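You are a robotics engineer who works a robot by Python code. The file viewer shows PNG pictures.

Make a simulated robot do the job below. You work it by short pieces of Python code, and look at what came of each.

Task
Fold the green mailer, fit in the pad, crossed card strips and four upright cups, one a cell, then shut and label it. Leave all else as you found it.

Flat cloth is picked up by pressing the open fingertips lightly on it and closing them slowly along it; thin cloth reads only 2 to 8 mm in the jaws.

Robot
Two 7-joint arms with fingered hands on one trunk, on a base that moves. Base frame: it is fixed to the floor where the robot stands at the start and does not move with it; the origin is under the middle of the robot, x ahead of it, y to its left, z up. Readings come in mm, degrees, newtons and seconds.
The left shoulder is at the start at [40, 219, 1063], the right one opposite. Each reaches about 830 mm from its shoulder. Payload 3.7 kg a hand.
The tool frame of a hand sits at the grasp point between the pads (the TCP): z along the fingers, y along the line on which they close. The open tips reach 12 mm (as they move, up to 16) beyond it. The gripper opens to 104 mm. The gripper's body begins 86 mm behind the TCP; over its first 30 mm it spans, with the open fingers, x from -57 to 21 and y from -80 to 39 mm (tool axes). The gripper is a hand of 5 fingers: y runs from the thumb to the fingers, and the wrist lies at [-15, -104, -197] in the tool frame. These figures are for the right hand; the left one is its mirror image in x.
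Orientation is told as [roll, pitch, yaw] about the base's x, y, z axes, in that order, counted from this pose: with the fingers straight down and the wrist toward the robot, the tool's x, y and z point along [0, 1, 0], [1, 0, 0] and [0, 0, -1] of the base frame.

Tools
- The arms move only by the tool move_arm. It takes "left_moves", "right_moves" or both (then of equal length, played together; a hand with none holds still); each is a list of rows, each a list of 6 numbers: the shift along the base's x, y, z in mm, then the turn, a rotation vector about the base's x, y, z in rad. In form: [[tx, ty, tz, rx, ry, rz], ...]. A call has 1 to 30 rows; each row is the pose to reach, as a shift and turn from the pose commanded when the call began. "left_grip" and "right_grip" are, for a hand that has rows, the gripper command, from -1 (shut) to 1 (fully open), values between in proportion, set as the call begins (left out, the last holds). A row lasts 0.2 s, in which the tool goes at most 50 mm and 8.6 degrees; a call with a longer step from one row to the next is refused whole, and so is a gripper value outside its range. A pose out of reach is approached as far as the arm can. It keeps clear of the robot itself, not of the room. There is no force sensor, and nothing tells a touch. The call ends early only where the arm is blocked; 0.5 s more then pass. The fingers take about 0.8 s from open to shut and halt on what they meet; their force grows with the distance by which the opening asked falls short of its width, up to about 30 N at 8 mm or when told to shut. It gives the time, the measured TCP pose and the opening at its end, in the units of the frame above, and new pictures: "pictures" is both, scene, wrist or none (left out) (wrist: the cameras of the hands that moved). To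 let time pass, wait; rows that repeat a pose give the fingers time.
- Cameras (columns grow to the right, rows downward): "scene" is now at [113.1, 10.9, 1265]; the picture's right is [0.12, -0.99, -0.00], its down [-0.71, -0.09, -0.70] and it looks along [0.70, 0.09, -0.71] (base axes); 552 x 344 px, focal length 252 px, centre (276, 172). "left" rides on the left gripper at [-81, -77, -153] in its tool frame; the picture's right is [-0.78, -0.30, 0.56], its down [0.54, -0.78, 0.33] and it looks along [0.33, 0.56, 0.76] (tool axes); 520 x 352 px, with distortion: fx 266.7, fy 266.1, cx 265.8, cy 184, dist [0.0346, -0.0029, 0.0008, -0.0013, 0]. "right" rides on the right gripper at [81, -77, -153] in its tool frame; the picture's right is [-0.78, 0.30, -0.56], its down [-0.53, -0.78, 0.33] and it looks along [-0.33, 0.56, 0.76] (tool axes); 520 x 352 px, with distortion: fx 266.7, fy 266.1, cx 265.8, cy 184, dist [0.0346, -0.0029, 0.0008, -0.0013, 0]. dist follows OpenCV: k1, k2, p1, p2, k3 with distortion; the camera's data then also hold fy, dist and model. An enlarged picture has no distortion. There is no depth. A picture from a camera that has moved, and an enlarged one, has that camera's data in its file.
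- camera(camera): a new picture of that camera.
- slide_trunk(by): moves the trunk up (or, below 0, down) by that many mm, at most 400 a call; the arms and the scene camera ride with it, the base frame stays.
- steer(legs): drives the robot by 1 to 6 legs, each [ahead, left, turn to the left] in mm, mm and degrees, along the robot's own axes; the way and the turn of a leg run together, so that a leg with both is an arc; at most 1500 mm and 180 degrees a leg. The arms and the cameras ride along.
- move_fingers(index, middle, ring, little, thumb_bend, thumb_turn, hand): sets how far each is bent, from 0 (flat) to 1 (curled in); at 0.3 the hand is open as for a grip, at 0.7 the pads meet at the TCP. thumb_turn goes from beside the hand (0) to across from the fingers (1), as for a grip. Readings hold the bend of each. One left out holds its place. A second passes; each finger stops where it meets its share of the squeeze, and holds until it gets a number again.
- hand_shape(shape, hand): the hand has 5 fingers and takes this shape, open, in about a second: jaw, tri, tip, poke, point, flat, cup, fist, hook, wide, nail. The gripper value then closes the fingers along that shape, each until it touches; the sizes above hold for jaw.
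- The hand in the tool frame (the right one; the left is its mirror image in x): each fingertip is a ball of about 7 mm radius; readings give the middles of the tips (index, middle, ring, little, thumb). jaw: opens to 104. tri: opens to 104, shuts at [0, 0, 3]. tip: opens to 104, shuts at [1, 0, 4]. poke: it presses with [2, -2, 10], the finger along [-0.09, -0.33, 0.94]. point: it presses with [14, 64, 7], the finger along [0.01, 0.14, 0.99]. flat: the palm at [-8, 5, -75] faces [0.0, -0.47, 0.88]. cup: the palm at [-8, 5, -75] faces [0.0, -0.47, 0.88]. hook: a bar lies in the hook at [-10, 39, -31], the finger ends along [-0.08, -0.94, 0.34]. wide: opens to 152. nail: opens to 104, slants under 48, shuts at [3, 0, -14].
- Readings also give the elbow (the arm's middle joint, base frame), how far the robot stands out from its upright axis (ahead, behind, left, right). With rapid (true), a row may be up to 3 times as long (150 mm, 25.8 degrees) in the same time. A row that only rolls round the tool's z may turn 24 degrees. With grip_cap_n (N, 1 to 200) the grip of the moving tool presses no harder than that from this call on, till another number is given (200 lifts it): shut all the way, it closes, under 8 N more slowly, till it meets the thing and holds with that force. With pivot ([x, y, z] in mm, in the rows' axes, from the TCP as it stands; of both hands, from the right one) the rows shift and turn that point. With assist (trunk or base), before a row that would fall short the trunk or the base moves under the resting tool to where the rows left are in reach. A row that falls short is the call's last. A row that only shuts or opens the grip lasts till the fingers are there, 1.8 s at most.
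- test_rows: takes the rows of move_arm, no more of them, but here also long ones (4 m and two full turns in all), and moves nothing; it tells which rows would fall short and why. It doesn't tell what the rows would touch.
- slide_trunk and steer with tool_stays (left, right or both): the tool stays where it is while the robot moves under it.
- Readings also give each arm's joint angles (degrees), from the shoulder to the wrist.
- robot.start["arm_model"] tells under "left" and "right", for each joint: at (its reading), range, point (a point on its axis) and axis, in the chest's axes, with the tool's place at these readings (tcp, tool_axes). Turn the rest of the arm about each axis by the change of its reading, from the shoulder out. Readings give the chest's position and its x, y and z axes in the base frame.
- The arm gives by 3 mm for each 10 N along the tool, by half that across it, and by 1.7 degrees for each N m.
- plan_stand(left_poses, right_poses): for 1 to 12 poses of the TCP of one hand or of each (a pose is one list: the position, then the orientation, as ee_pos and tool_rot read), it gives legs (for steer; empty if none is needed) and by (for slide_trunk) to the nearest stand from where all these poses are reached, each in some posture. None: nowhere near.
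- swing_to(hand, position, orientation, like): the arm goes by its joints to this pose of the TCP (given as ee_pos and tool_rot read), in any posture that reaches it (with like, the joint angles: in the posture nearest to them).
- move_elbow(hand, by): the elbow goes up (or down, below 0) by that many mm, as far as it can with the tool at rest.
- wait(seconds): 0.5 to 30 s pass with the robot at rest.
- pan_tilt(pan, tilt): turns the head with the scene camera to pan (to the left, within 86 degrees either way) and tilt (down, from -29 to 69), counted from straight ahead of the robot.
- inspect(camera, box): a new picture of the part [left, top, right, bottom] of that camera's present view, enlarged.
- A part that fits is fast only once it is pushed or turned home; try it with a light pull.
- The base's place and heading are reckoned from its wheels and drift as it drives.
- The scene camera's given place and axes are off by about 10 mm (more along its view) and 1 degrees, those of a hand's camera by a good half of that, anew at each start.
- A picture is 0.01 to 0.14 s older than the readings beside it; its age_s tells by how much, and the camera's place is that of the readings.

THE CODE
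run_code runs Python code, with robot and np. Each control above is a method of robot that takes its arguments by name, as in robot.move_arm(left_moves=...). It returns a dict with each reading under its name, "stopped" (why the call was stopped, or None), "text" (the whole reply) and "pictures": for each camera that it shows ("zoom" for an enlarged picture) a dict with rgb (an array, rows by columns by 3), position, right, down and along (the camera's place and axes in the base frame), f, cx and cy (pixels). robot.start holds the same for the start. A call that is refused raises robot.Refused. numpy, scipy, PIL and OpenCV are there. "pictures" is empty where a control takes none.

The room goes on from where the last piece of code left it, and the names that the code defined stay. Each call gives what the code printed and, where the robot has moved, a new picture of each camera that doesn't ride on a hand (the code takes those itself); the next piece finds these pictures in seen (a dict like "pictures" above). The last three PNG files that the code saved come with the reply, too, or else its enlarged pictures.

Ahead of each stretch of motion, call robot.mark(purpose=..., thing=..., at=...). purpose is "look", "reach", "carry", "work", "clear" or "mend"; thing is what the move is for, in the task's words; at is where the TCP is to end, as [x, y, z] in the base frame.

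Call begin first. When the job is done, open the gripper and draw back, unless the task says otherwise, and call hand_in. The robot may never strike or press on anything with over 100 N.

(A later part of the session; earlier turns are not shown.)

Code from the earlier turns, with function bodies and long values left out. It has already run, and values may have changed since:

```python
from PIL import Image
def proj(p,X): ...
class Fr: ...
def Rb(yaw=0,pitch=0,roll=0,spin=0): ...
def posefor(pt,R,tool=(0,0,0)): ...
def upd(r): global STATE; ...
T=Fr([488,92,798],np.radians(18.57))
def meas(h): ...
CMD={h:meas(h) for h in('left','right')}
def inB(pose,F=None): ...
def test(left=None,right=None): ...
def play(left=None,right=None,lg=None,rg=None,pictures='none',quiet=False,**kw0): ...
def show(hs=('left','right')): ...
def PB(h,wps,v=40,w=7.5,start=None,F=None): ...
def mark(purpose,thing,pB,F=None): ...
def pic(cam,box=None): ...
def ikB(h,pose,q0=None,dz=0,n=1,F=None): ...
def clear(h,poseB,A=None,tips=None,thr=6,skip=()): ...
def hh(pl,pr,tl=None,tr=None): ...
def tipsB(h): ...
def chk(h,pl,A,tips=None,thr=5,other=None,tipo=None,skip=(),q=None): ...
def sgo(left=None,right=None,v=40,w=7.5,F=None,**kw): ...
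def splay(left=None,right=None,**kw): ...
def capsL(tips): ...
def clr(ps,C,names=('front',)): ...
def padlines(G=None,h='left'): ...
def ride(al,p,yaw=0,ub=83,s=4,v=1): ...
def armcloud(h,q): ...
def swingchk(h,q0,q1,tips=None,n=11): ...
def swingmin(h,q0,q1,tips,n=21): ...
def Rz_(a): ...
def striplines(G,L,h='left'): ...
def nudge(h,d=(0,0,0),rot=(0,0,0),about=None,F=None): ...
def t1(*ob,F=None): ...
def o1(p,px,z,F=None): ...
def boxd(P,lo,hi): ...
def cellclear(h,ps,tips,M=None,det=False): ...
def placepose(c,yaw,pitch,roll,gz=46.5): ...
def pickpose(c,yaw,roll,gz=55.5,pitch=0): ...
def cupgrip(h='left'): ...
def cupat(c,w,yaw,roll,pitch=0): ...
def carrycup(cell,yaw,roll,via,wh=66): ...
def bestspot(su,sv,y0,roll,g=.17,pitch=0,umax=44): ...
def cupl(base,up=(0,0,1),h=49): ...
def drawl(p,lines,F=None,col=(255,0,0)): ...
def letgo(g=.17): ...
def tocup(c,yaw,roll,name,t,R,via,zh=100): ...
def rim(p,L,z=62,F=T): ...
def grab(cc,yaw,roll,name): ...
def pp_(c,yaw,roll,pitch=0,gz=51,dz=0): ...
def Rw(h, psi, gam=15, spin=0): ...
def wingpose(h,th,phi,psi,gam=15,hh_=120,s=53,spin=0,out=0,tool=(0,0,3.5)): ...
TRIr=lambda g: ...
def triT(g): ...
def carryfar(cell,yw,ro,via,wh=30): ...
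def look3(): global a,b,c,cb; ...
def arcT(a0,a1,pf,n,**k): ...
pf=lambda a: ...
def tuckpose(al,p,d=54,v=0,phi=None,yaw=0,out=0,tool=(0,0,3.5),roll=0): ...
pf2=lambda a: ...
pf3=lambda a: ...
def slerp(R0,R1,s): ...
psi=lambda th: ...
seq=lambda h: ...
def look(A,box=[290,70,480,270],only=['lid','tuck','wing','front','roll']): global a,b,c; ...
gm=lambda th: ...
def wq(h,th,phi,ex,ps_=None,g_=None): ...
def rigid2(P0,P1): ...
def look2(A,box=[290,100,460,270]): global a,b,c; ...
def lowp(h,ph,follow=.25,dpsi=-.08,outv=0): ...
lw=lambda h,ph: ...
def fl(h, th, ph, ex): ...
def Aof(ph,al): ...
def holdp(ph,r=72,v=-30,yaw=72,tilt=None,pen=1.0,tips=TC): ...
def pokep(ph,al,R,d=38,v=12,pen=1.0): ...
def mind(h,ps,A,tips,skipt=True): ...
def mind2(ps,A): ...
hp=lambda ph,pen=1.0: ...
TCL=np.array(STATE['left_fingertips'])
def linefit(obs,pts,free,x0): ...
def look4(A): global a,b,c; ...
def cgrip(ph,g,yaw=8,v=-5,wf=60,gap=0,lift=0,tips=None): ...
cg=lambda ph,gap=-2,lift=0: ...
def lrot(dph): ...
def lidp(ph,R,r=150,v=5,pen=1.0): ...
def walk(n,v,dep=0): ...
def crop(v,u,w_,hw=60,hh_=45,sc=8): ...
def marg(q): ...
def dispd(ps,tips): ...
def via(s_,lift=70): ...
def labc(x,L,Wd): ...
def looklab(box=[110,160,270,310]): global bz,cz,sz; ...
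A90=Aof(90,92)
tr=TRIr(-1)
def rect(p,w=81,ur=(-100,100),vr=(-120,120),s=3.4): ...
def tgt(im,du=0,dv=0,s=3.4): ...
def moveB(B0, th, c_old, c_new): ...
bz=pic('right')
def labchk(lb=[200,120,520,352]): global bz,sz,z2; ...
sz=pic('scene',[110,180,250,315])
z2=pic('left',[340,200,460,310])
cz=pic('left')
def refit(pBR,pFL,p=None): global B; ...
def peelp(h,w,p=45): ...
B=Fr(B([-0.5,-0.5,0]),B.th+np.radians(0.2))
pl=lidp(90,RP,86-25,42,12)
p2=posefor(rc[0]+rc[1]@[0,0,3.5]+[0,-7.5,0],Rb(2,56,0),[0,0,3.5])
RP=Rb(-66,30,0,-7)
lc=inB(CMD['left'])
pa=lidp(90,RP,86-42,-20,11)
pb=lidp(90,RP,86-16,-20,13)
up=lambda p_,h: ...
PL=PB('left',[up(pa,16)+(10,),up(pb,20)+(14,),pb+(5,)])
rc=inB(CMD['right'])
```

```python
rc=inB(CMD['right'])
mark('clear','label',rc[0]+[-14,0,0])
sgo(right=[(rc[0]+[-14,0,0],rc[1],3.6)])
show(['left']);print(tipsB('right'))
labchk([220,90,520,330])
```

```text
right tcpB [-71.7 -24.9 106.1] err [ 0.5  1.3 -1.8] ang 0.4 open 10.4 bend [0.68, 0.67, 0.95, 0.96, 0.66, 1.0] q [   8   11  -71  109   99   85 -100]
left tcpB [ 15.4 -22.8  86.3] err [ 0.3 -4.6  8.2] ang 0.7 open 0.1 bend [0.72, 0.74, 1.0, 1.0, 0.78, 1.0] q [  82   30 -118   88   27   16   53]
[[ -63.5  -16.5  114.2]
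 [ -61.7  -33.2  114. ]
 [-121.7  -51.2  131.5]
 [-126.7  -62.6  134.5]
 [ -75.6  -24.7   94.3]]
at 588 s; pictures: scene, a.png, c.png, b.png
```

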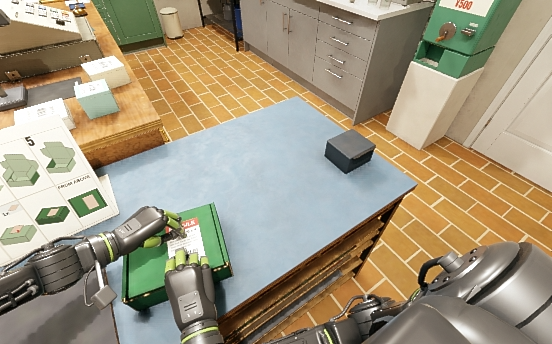

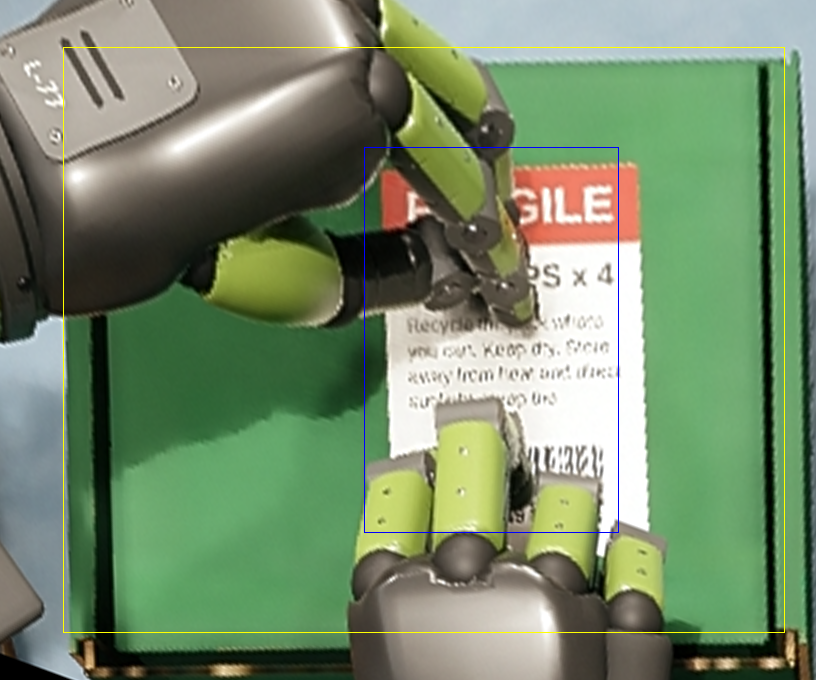

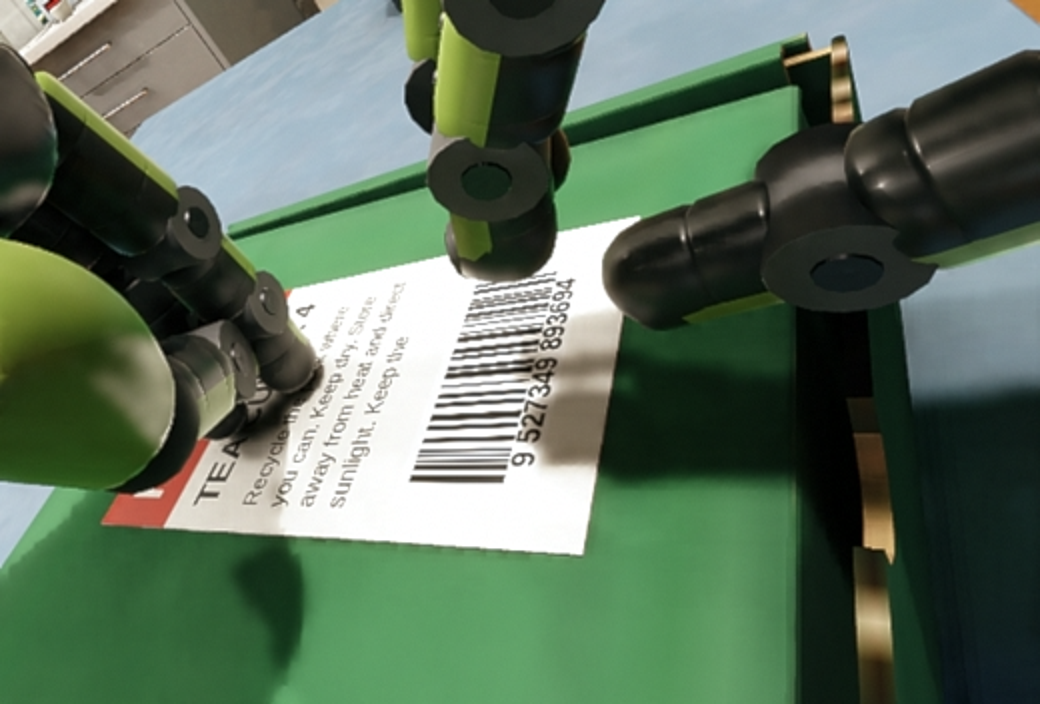

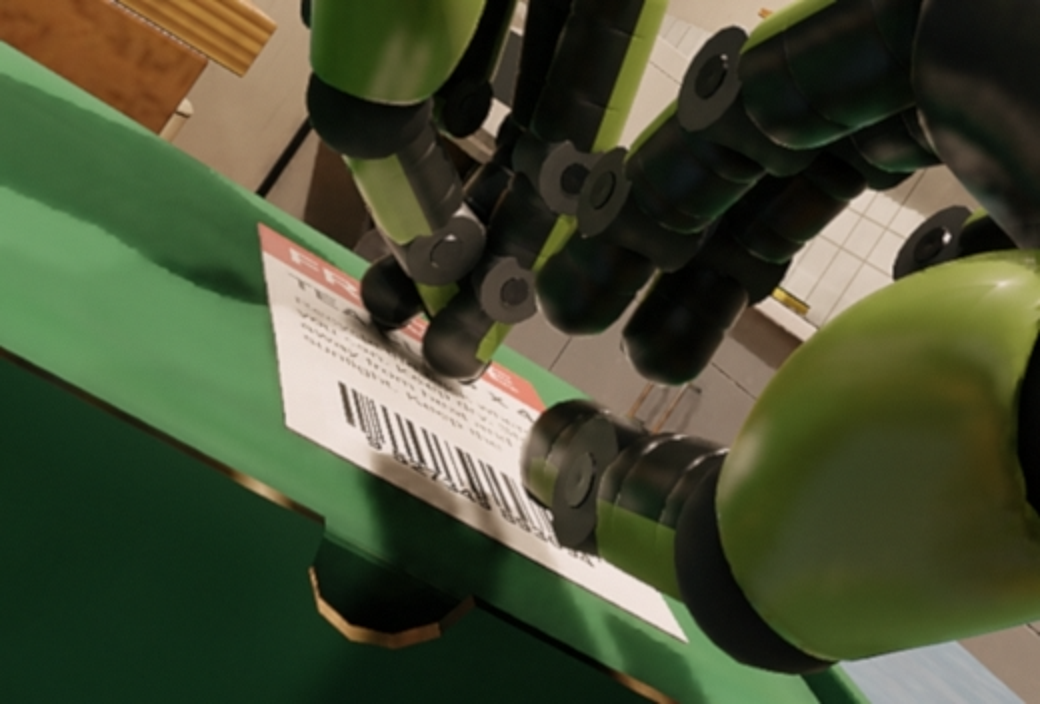

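```python
B=Fr(B([-3.4,-2.2,0]),B.th+np.radians(0.85))
m0=inB(meas('right'));tR=(tipsB('right')-m0[0])@m0[1];rc=inB(CMD['right']);lc=inB(CMD['left'])
RH=Rb(12,45,0)
hold=posefor([-58,-84,79.5],RH,tR[4]);print(hold[0].round(1),ikB('right',hold)[0].round(),clear('right',hold,A90,tR,3))
def lp(u,v,pen): return lidp(90,RP,86-u,v,pen+(56-u)*0.022)
for u,v in [(-45,-20),(-45,-44),(0,-44),(45,-44),(45,3),(-45,3)]:
    p_=lp(u,v,6);print(u,v,ikB('left',p_)[0].round(),hh(p_,hold,TCL,tR),(TCL[[0,1]]@RP.T+p_[0]).round(1).tolist())
print(lc[0])
```

```text
[-52.  -83.1  90.4] [   7.   31.  -65.  125.  120.   74. -102.] ['front-th 3', 'lid-t4 -8', 'lid-th -10', 'tuck-t4 -5', 'tuck-th -8', 'wingR-t4 2', 'wingR-th 0', 'rollR-th 3', 'inR-th 1']
-45 -20 [  76.   39. -112.  104.   26.    5.   46.] f0-f0 33 [[-52.6, -25.5, 80.9], [-37.3, -14.6, 80.0]]
-45 -44 [  74.   36. -109.  104.   27.    1.   45.] f0-f0 9 [[-52.6, -49.5, 80.9], [-37.3, -38.6, 80.0]]
0 -44 [  79.   30. -114.   94.   28.    8.   50.] f0-t0 29 [[-7.6, -49.5, 81.8], [7.7, -38.6, 81.0]]
45 -44 [  82.   23. -118.   82.   29.   15.   55.] f0-t0 70 [[37.4, -49.5, 82.8], [52.7, -38.6, 82.0]]
45 3 [  84.   28. -122.   81.   28.   21.   56.] f0-t0 93 [[37.4, -2.5, 82.8], [52.7, 8.4, 82.0]]
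-45 3 [  79.   41. -115.  103.   26.    9.   47.] f0-f0 56 [[-52.6, -2.5, 80.9], [-37.3, 8.4, 80.0]]
[ 18.24 -16.25  78.07]
at 588 s; pictures: none, as the robot has not moved
```

```python
hold=posefor([-56,-86,81],RH,tR[4])
PR=PB('right',[((rc[0]+hold[0])/2+[0,0,12],slerp(rc[1],RH,.5),18),(hold[0]+[0,0,15],RH,16),(hold[0],RH,5)],w=4)
s0=lp(20,-20,6.5)
PL=PB('left',[s0+(1.0,)])
print(len(PL),len(PR))
mark('reach','green mailer',hold[0]);splay(left=PL,right=PR)
print(tipsB('right'))
e=lp(-44,-20,6.5);mark('work','label',e[0]);sgo(left=[e+(9,)])
show(['right']);print(tipsB('left'))
labchk([220,90,520,330])
```

```text
7 7
left tcpB [ 20.3 -20.9  88. ] err [ 1.2 -2.8  4.2] ang 0.4 open 0.1 bend [0.71, 0.74, 1.0, 1.0, 0.78, 1.0] q [  82   30 -118   89   28   14   53]
right tcpB [-49.7 -84.8  92.2] err [0.4 0.3 0.4] ang 0.2 open 10.8 bend [0.68, 0.67, 0.95, 0.96, 0.66, 1.0] q [   7   31  -65  126  120   74 -102]
[[ -41.2  -74.5   97. ]
 [ -37.1  -90.9   98. ]
 [ -88.4 -118.5  126.7]
 [ -90.6 -130.4  130.7]
 [ -55.6  -85.7   83.9]]
left tcpB [-44.2 -19.3  84.9] err [ 0.8 -1.2  2.5] ang 0.6 open 0.1 bend [0.72, 0.74, 1.0, 1.0, 0.78, 1.0] q [  76   39 -112  104   25    5   46]
right tcpB [-49.1 -85.6  92.7] err [ 0.9 -0.5  0.9] ang 0.2 open 10.8 bend [0.66, 0.67, 0.95, 0.96, 0.65, 1.0] q [   7   31  -65  126  120   74 -102]
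[[-52.1 -24.3  82.1]
 [-38.7 -10.2  84.3]
 [-38.3  26.1 137.5]
 [-29.3  35.3 140.4]
 [-40.9 -24.1  90.2]]
at 592 s; pictures: scene, a.png, c.png, b.png
```

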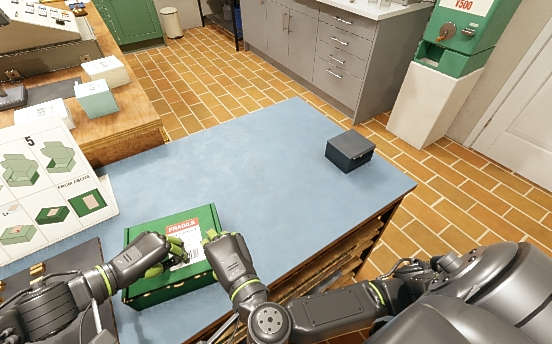

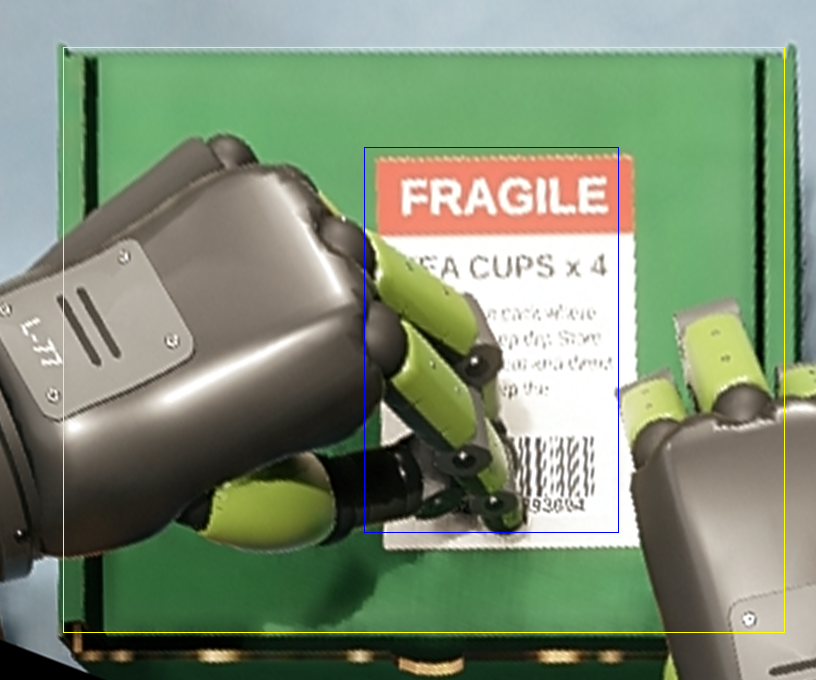

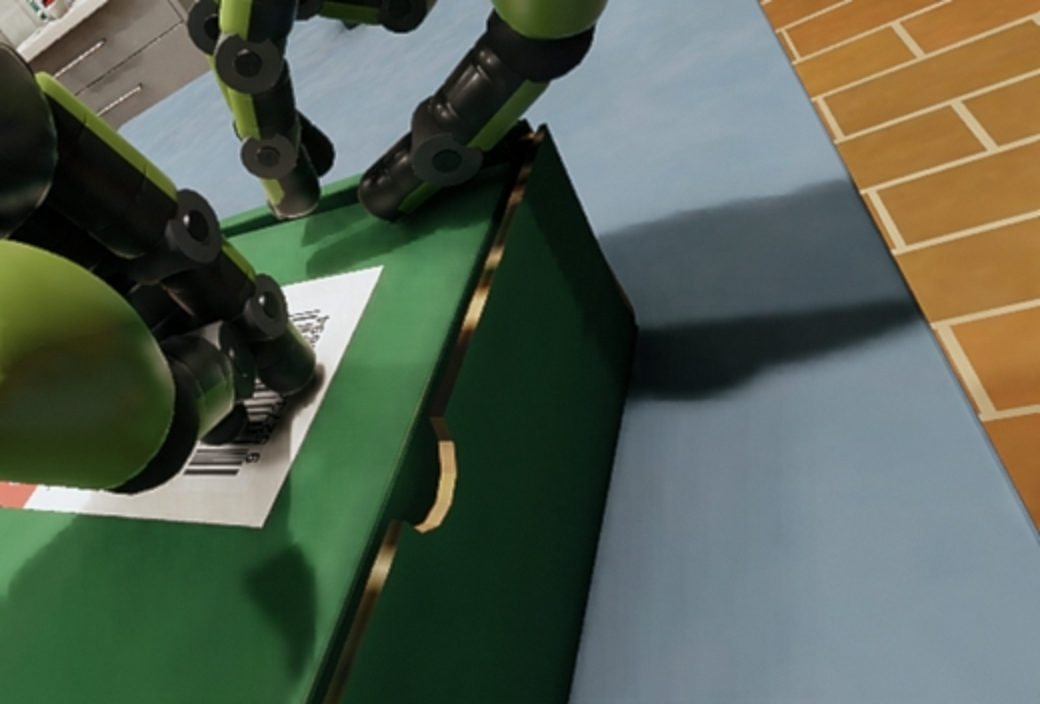

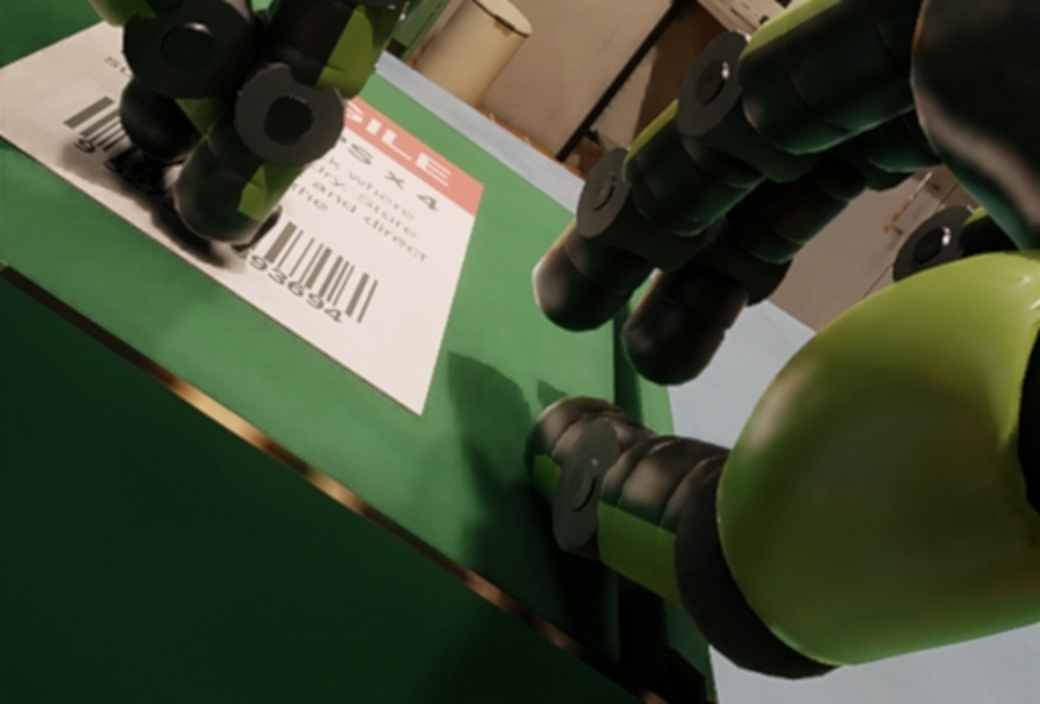

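```python
def lp(u,v,pen): return lidp(90,RP,86-u,v,pen+(56-u)*0.05)
wl=[lp(-45,-21,7)+(3,),lp(-45,-41,7)+(10,),lp(-30,-46,7)+(10,),lp(38,-46,7)+(15,),lp(43,-38,7)+(9,),lp(43,-6,7)+(13,),lp(37,0,7)+(9,),lp(-45,0,7)+(14,)]
PL=PB('left',wl);PR=PB('right',[nudge('right',[0,0,-3])+(2,)])
print(len(PL),min(int(hh(inB(x),inB(PR[-1]),TCL,tR).split()[-1]) for x in PL))
mark('work','label',wl[-1][0]);splay(left=PL,right=PR)
print(tipsB('left'))
labchk([220,90,520,330])
```

```text
20 9
left tcpB [-43.6   0.5  85.6] err [ 2.3 -1.3  6.6] ang 0.8 open 0.1 bend [0.72, 0.75, 1.0, 1.0, 0.78, 1.0] q [  78   41 -114  103   26    8   46]
right tcpB [-49.2 -85.4  93.1] err [ 0.8 -0.3  4.3] ang 0.4 open 10.4 bend [0.66, 0.67, 0.95, 0.96, 0.65, 1.0] q [   7   31  -65  126  120   74 -102]
[[-51.6  -4.4  82.8]
 [-38.7  11.   83.8]
 [-37.9  45.9 138.2]
 [-28.9  55.1 141.1]
 [-40.4  -4.3  90.9]]
at 597 s; pictures: scene, a.png, c.png, b.png
```

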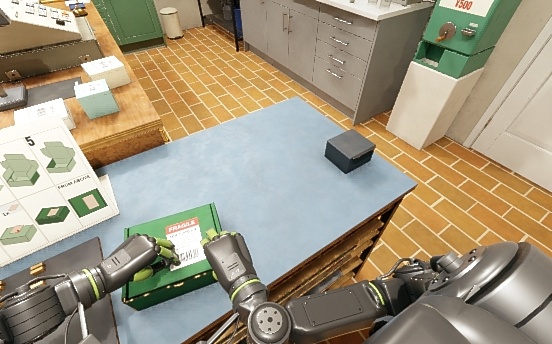

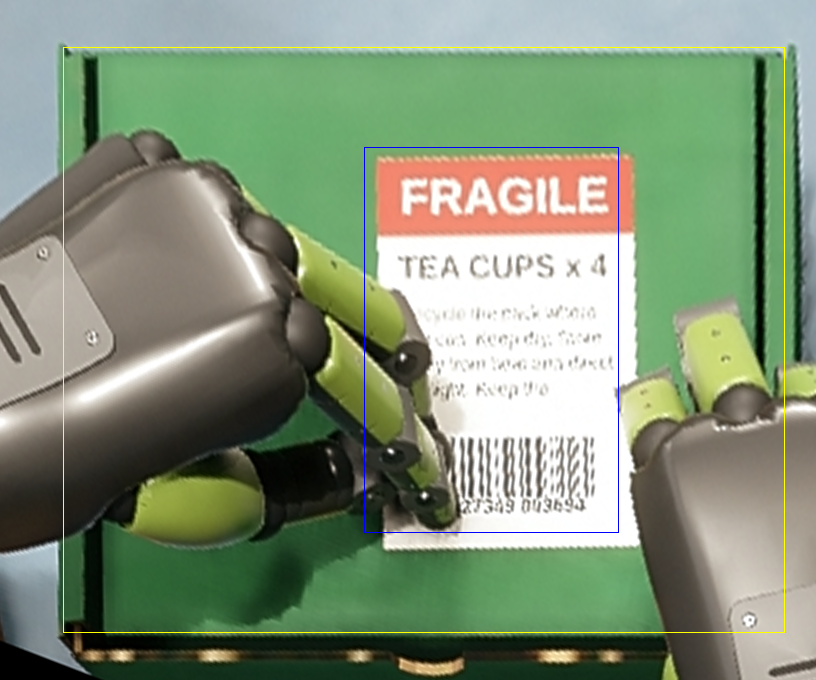

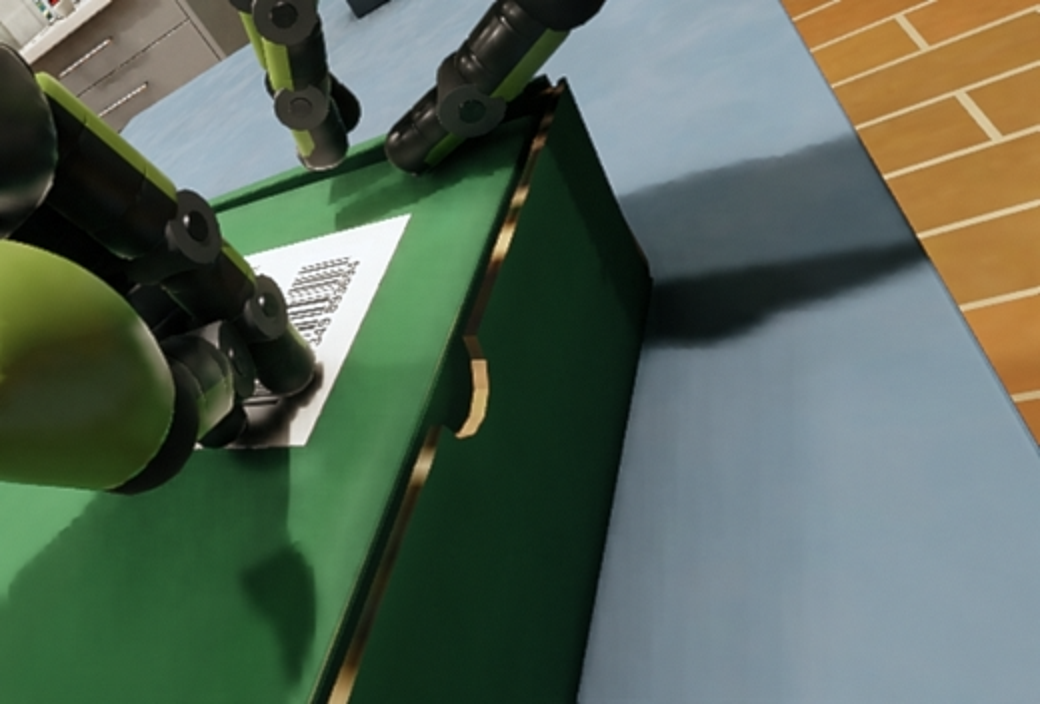

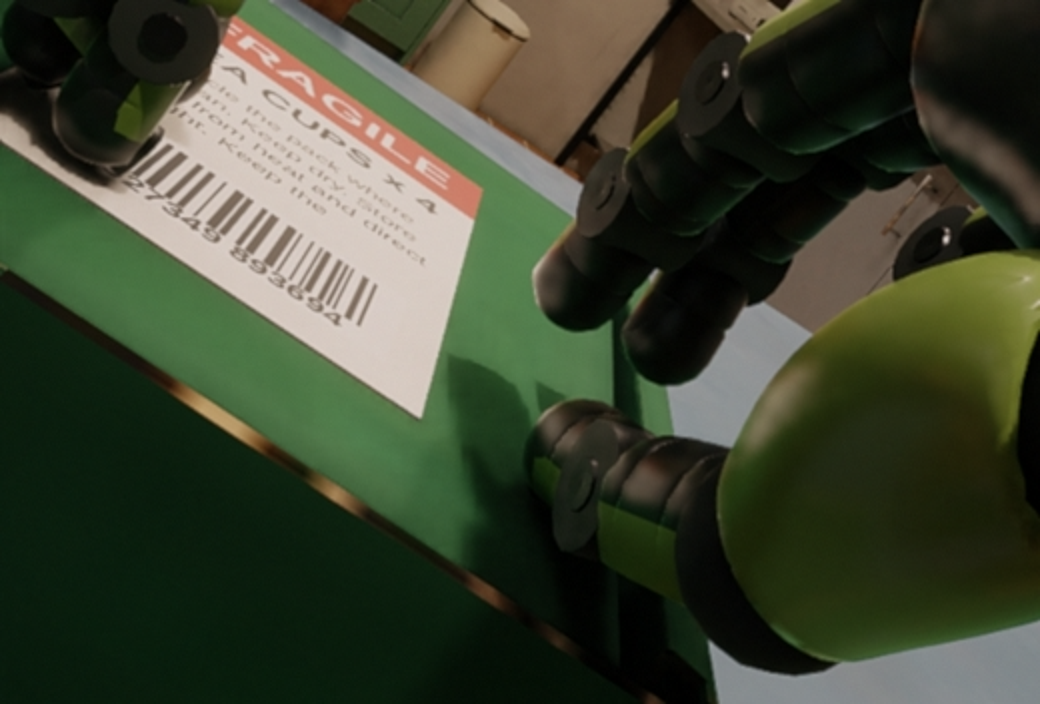

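```python
lc=inB(CMD['left']);rc=inB(CMD['right'])
RL2=Rb(-50,35,0,-20);RR2=Rb(22,50,0)
PL=PB('left',[(lc[0]+[0,2,22],lc[1],12),(lc[0]+[-5,35,70],slerp(lc[1],RL2,.3),30)])
PR=PB('right',[(rc[0]+[-1,0,22],rc[1],12),(rc[0]+[-12,-25,70],slerp(rc[1],RR2,.3),30)])
lE=(np.array([-75,150,215.]),RL2);rE=(np.array([-105,-190,215.]),RR2)
PL2=PB('left',[lE],30,start=PL[-1]);PR2=PB('right',[rE],25,start=PR[-1])
print(ikB('left',lE)[0].round(),ikB('right',rE)[0].round(),test(PL+PL2,PR+PR2)[:60])
chk('left',PL2,A90,triT(1));chk('right',PR2,A90,TRIr(1))
mark('clear','label',lE[0])
splay(left=PL,right=PR);splay(left=PL2,right=PR2,lg=1,rg=1,grip_cap_n=200)
sz=pic('scene',[110,180,250,315]);Image.fromarray(sz['rgb']).resize((1104,688),Image.BICUBIC).save('a.png');tgt(rect(sz),0,-4.6).save('b.png')
cz=pic('left');bz=pic('right');Image.fromarray(np.vstack([cz['rgb'],bz['rgb']])).resize((780,1056),Image.BICUBIC).save('c.png')
```

```text
[  99.   75. -121.  125.   37.   -0.   54.] [-15.  62. -53. 142.  95.  63. -75.] right hand would fall short: row 6, 7, 8, 9 (row 6: joint 4 
left 5 end q [  99.   75. -121.  125.   36.   -0.   55.]
0 [ -71. -126.  170.] 6 []  323
1 [ -79. -142.  181.] 21 []  343
2 [ -88. -158.  193.] 33 []  363
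3 [ -96. -174.  204.] 44 []  383
4 [-105. -190.  215.] 52 []  403
right 5 end q [-21.  59. -45. 142.  94.  58. -75.]
left tcpB [-49.4  34.4 151.1] err [ 1.6 -2.4  2.1] ang 0.2 open 0.1 bend [0.72, 0.75, 1.0, 1.0, 0.78, 1.0] q [  85   52 -113  115   30    2   51]
right tcpB [ -62.2 -110.3  160.5] err [-0.2 -0.2  1.7] ang 0.2 open 9.9 bend [0.66, 0.67, 0.95, 0.96, 0.66, 1.0] q [   7   37  -63  140  126   76 -110]
right hand would fall short: row 1, 2, 3, 4, 5 (row 1: joint 4 at its end (1 is at the shoulder); short by 4.0 mm and 0.0 degrees; the last pose is in reach with the trunk moved by -400.0 mm; with assist the robot looks for a place from which the rows are in reach)
left fingertips at the last pose, as now bent (base frame): [[544.0, 331.0, 1016.0], [547.0, 351.0, 1014.0], [530.0, 389.0, 1063.0], [533.0, 401.0, 1064.0], [553.0, 338.0, 1023.0]]
right fingertips at the last pose, as now bent (base 
Traceback (most recent call last):
  File "code409", line 10, in <module>
    splay(left=PL,right=PR);splay(left=PL2,right=PR2,lg=1,rg=1,grip_cap_n=200)
                            ~~~~~^^^^^^^^^^^^^^^^^^^^^^^^^^^^^^^^^^^^^^^^^^^^^
  File "code145", line 18, in splay
    if not ok(**tp): raise RuntimeError('out of reach')
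                     ^^^^^^^^^^^^^^^^^^^^^^^^^^^^^^^^^^
RuntimeError: out of reach
at 599 s; pictures: scene
```

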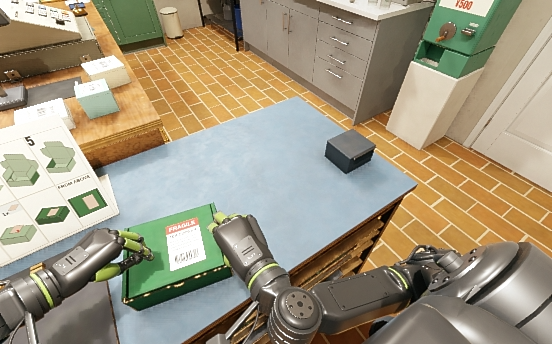

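```python
for p_ in [(-30,-200,190),(-10,-220,190),(10,-240,190),(-20,-260,190),(30,-240,200)]:
  for a in [(10,46,0),(0,40,0),(-10,35,0),(15,30,0)]:
    ps=(np.array(p_,float),Rb(*a));q,e=ikB('right',ps);print(p_,a,q.round(),round(e,1),T.inv(B(ps[0])).round())
for p_ in [(-60,130,200),(-50,120,205)]:
  for a in [(-55,35,0,-15),(-62,32,0,-10),(-45,40,0,-30)]:
    ps=(np.array(p_,float),Rb(*a));q,e=ikB('left',ps);print(p_,a,q.round(),round(e,1))
```

```text
(-30, -200, 190) (10, 46, 0) [  4.  54. -52. 142. 128.  73. -97.] 23.1 [  95. -135.  194.]
(-30, -200, 190) (0, 40, 0) [   9.   39.  -52.  142.  134.   91. -112.] 25.4 [  95. -135.  194.]
(-30, -200, 190) (-10, 35, 0) [  13.   28.  -49.  142.  135.  105. -123.] 14.6 [  95. -135.  194.]
(-30, -200, 190) (15, 30, 0) [ 103.   59. -145.  142.  162.   74.  -60.] 45.5 [  95. -135.  194.]
(-10, -220, 190) (10, 46, 0) [  5.  61. -49. 142. 135.  70. -92.] 15.8 [ 110. -159.  194.]
(-10, -220, 190) (0, 40, 0) [  10.   46.  -48.  142.  141.   86. -108.] 21.4 [ 110. -159.  194.]
(-10, -220, 190) (-10, 35, 0) [  14.   34.  -45.  142.  143.  101. -119.] 12.5 [ 110. -159.  194.]
(-10, -220, 190) (15, 30, 0) [ 106.   68. -145.  142.  162.   66.  -65.] 31.4 [ 110. -159.  194.]
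(10, -240, 190) (10, 46, 0) [  6.  68. -45. 142. 141.  67. -89.] 5.3 [ 125. -183.  194.]
(10, -240, 190) (0, 40, 0) [  10.   54.  -43.  142.  149.   82. -104.] 13.5 [ 125. -183.  194.]
(10, -240, 190) (-10, 35, 0) [  13.   41.  -40.  142.  151.   97. -115.] 7.1 [ 125. -183.  194.]
(10, -240, 190) (15, 30, 0) [ 108.   74. -145.  142.  162.   63.  -69.] 18.3 [ 125. -183.  194.]
(-20, -260, 190) (10, 46, 0) [ -4.  74. -46. 142. 128.  67. -76.] 22.0 [  91. -195.  194.]
(-20, -260, 190) (0, 40, 0) [  3.  59. -46. 142. 137.  80. -94.] 35.8 [  91. -195.  194.]
(-20, -260, 190) (-10, 35, 0) [  10.   42.  -44.  142.  143.  100. -112.] 32.8 [  91. -195.  194.]
(-20, -260, 190) (15, 30, 0) [  65.   89. -100.  142.  162.   48.  -78.] 35.2 [  91. -195.  194.]
(30, -240, 200) (10, 46, 0) [  9.  67. -43. 141. 148.  66. -92.] 0.0 [ 144. -188.  204.]
(30, -240, 200) (0, 40, 0) [  13.   55.  -40.  142.  156.   82. -106.] 4.1 [ 144. -188.  204.]
(30, -240, 200) (-10, 35, 0) [  16.   42.  -37.  141.  157.   97. -117.] 0.0 [ 144. -188.  204.]
(30, -240, 200) (15, 30, 0) [ 110.   74. -145.  142.  162.   64.  -69.] 20.4 [ 144. -188.  204.]
(-60, 130, 200) (-55, 35, 0, -15) [ 101.   67. -126.  118.   31.    9.   57.] 0.1
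(-60, 130, 200) (-62, 32, 0, -10) [ 114.   58. -141.  111.   26.   23.   61.] 0.0
(-60, 130, 200) (-45, 40, 0, -30) [ 40.  70. -61. 130.  14. -19.  74.] 0.0
(-50, 120, 205) (-55, 35, 0, -15) [ 100.   64. -123.  118.   32.    7.   57.] 0.1
(-50, 120, 205) (-62, 32, 0, -10) [ 113.   56. -139.  111.   27.   21.   62.] 0.0
(-50, 120, 205) (-45, 40, 0, -30) [ 44.  67. -63. 129.  16. -22.  73.] 0.3
at 599 s; pictures: none, as the robot has not moved
```

```python
best=None
for p_,a in [((0,-205,185),(18,52,0)),((10,-210,185),(18,52,0)),((20,-215,185),(15,52,0))]:
    ps=(np.array(p_,float),Rb(*a));q,e=ikB('right',ps);print(p_,q.round(),round(e,1))
    if best is None and e<.5 and q[3]<140.5: best=ps
rE=best;lE=(np.array([-50,150,200.]),Rb(-60,33,0,-12))
PL2=PB('left',[lE],28);PR2=PB('right',[rE],28)
chk('left',PL2,A90,triT(1));chk('right',PR2,A90,TRIr(1))
mark('clear','green mailer',rE[0])
splay(left=PL2,right=PR2,lg=1,rg=1,grip_cap_n=200)
sz=pic('scene',[110,180,250,315]);Image.fromarray(sz['rgb']).resize((1104,688),Image.BICUBIC).save('a.png');tgt(rect(sz),0,-4.6).save('b.png')
cz=pic('left');bz=pic('right');Image.fromarray(np.vstack([cz['rgb'],bz['rgb']])).resize((780,1056),Image.BICUBIC).save('c.png')
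```

```text
(0, -205, 185) [  5.  65. -50. 140. 129.  61. -85.] 0.0
(10, -210, 185) [  6.  66. -49. 139. 130.  59. -83.] 0.0
(20, -215, 185) [  7.  64. -48. 138. 132.  61. -85.] 0.0
left 5 end q [ 113.   60. -140.  109.   25.   23.   64.]
right 5 end q [  6.  66. -50. 140. 129.  61. -84.]
left tcpB [-51.6 151.4 201. ] err [-1.6  1.4  1. ] ang 0.2 open 102.5 bend [0.31, 0.3, 0.95, 0.96, 0.3, 0.97] q [ 113   62 -138  110   20   22   68]
right tcpB [   1.9 -204.7  185.5] err [1.9 0.3 0.5] ang 0.3 open 101.5 bend [0.3, 0.3, 0.95, 0.96, 0.33, 0.97] q [  6  66 -50 141 130  61 -85]
at 600 s; pictures: scene, a.png, b.png, c.png
```

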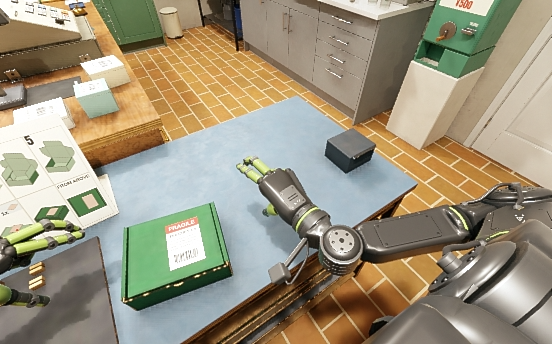

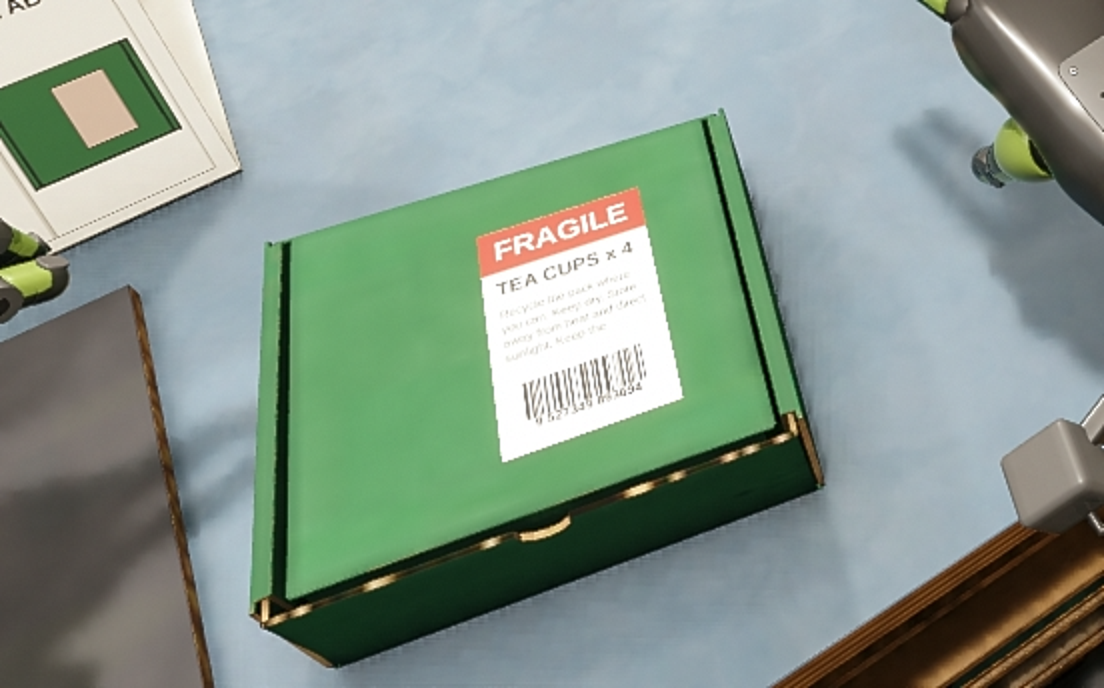

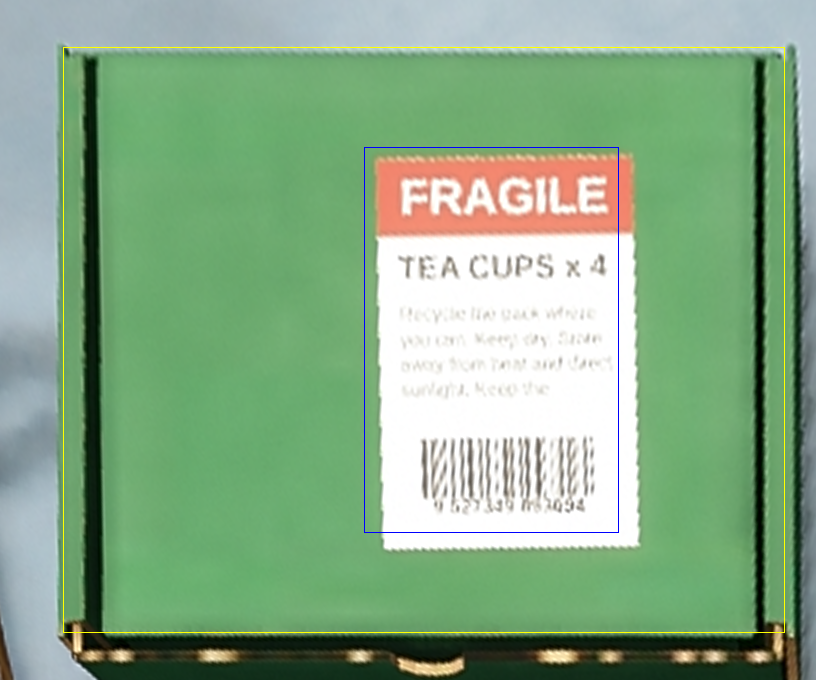

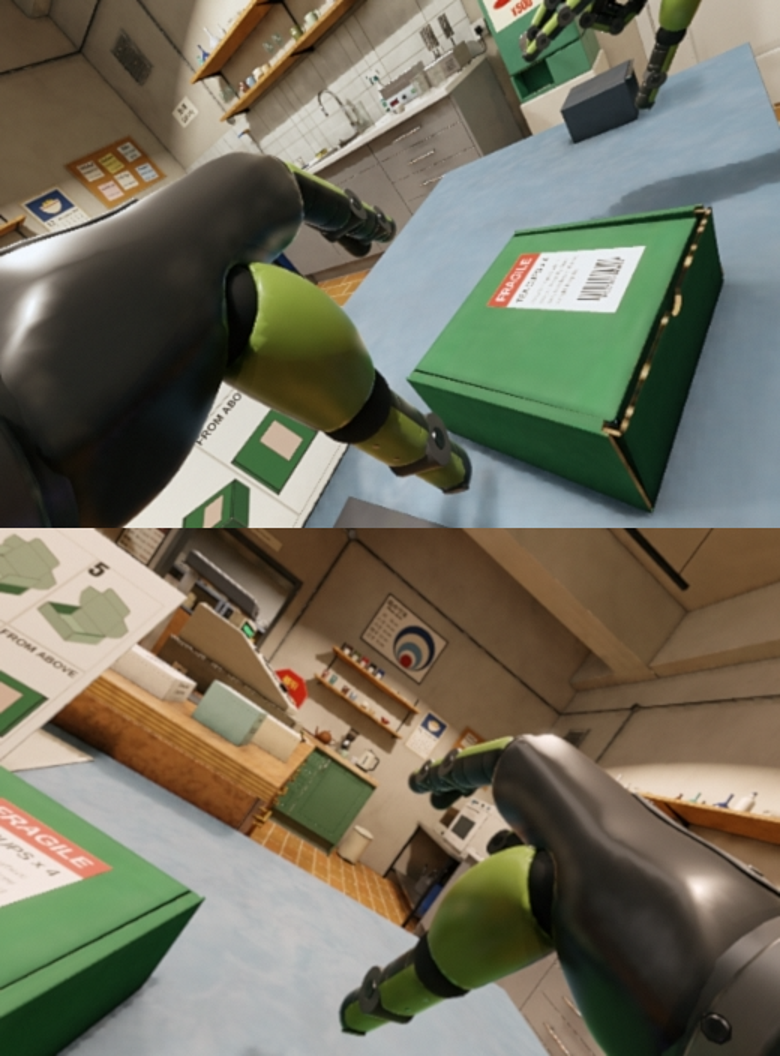

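```python
upd(robot.wait(seconds=2))
z=pic('left',[265,125,495,350]);Image.fromarray(z['rgb']).resize((1040,704),Image.BICUBIC).save('a.png')
z=pic('scene',[0,110,130,240]);Image.fromarray(z['rgb']).resize((1104,688),Image.BICUBIC).save('b.png')
sz=pic('scene',[110,180,250,315]);tgt(rect(sz),0,-4.6).save('c.png')
print(T.inv(B.o).round())
```

```text
[172.  52.   4.]
at 602 s; pictures: scene, a.png, b.png, c.png
```

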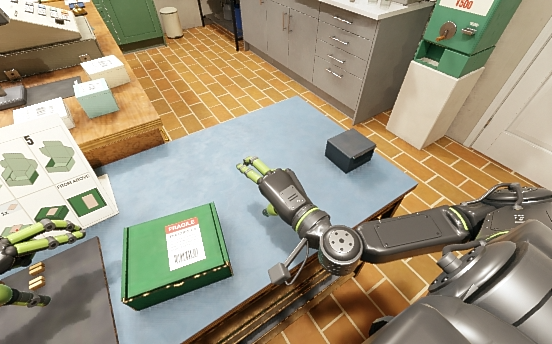

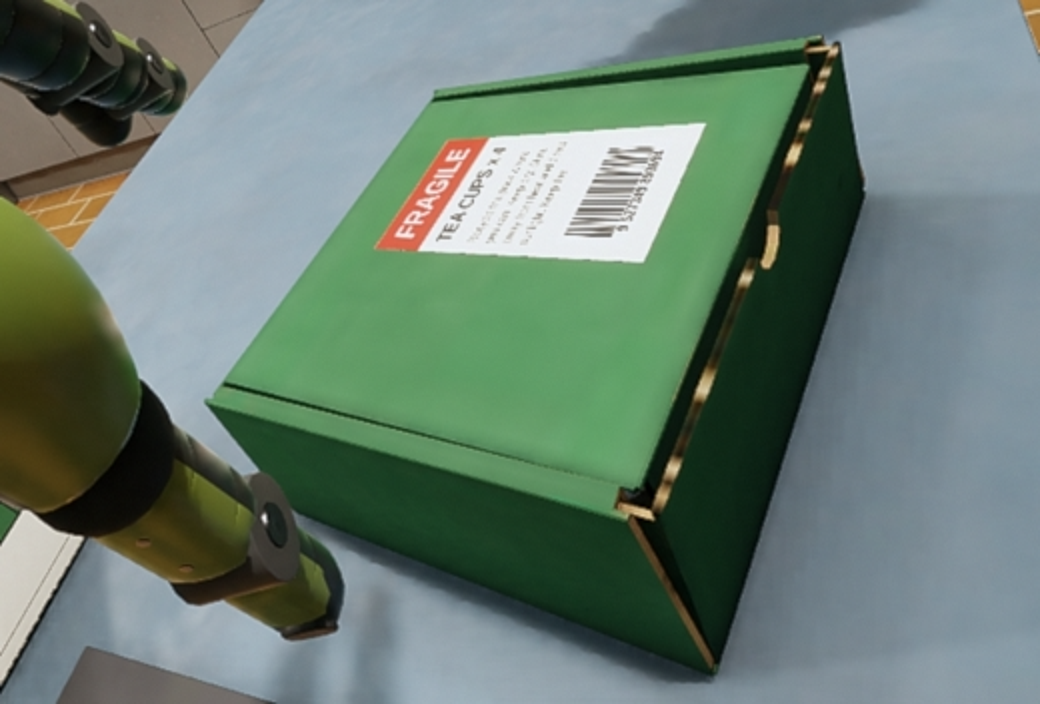

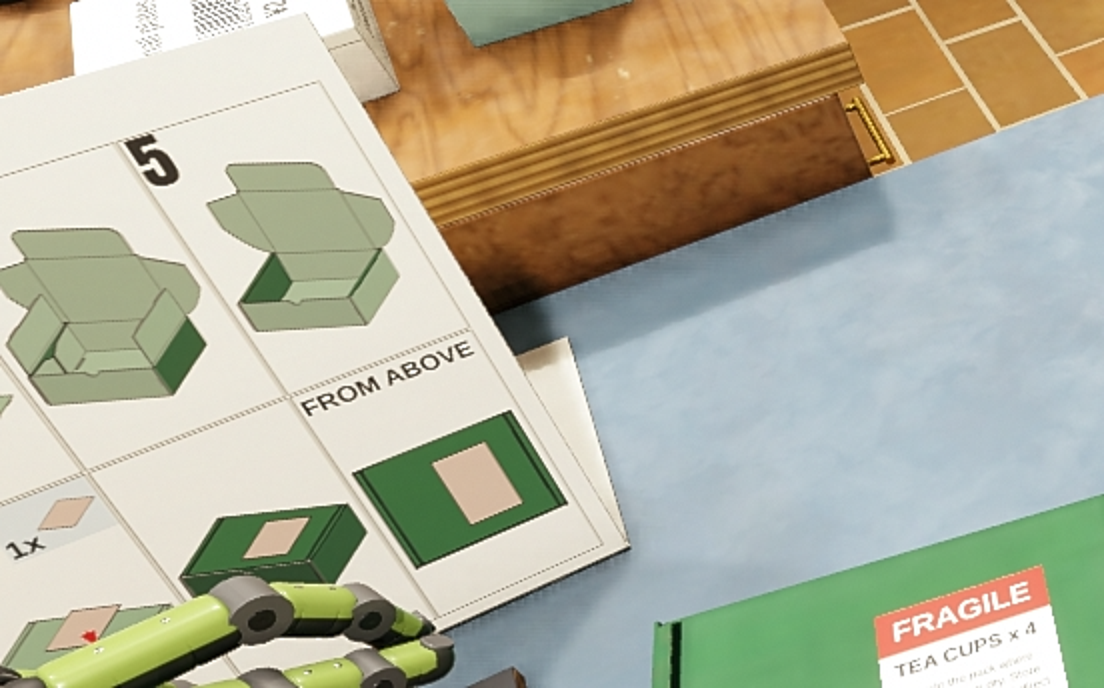

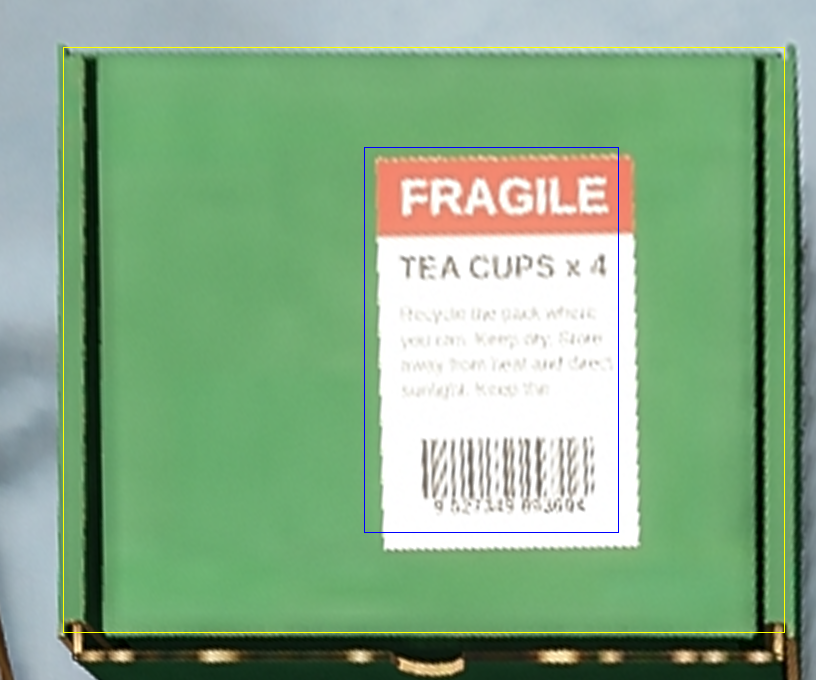

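```python
z=pic('left',[385,265,465,350]);h_,w_=z['rgb'].shape[:2];print(h_,w_)
Image.fromarray(z['rgb']).resize((w_*2,h_*2),Image.BICUBIC).save('a.png')
def rectv(p,v,ur=(-110,-50),wr=(-10,95),s=6):
    import cv2
    Wv,U=np.meshgrid(np.arange(wr[1],wr[0],-1/s),np.arange(ur[1],ur[0],-1/s),indexing='ij')
    X=np.stack([U.ravel(),np.full(U.size,float(v)),Wv.ravel()],1)@B.R.T+B(np.zeros(3))
    uv=proj(p,X).reshape(U.shape+(2,)).astype(np.float32)
    return cv2.remap(p['rgb'],uv[...,0]-.5,uv[...,1]-.5,cv2.INTER_CUBIC)
Image.fromarray(np.hstack([rectv(z,106),rectv(z,100)])).save('b.png')
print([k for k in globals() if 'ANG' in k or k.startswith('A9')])
```

```text
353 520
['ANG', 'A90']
at 602 s; pictures: a.png, b.png
```

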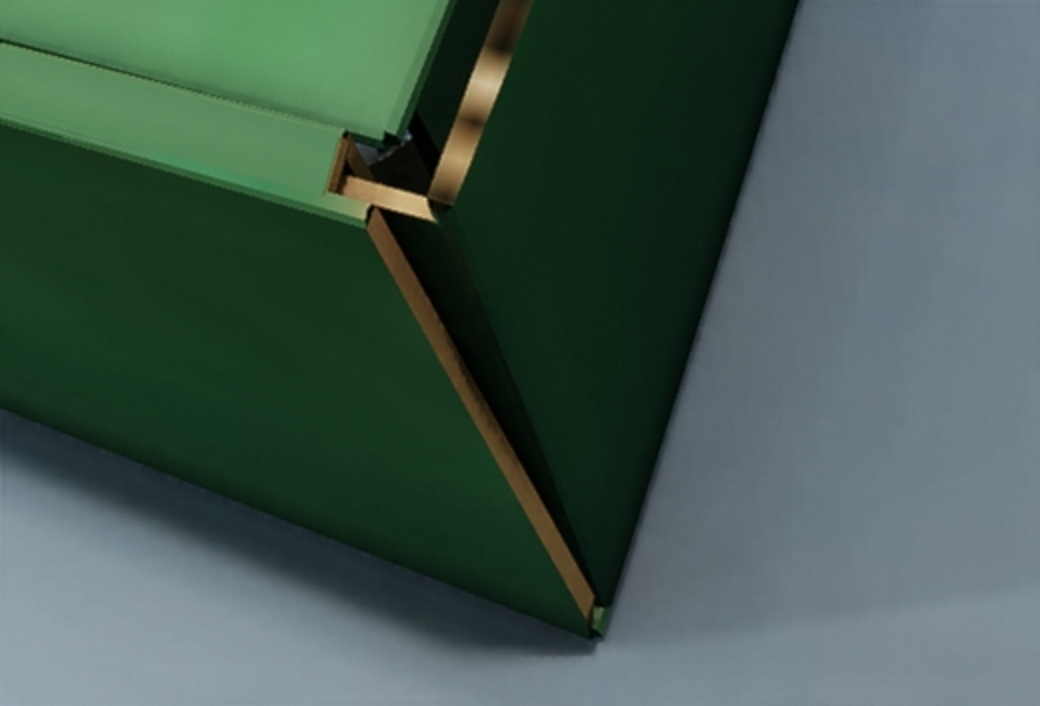

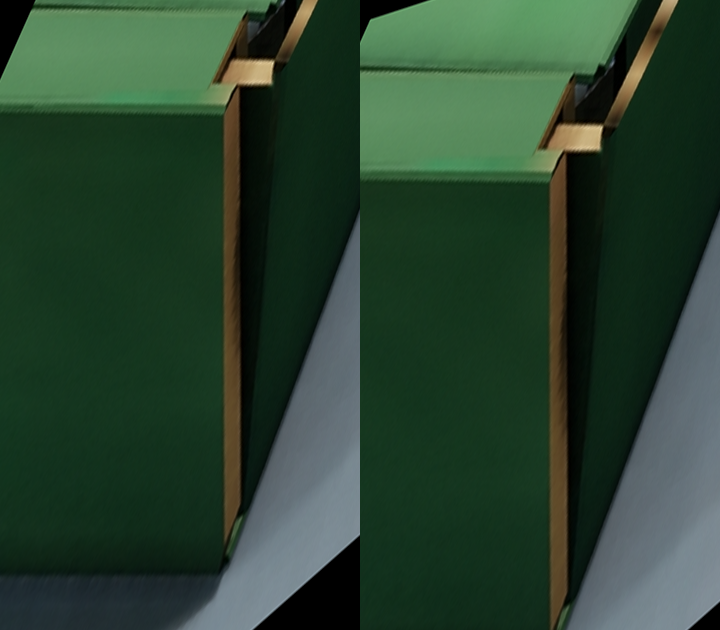

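Request:
hand_in()

```text
Handed in.
```

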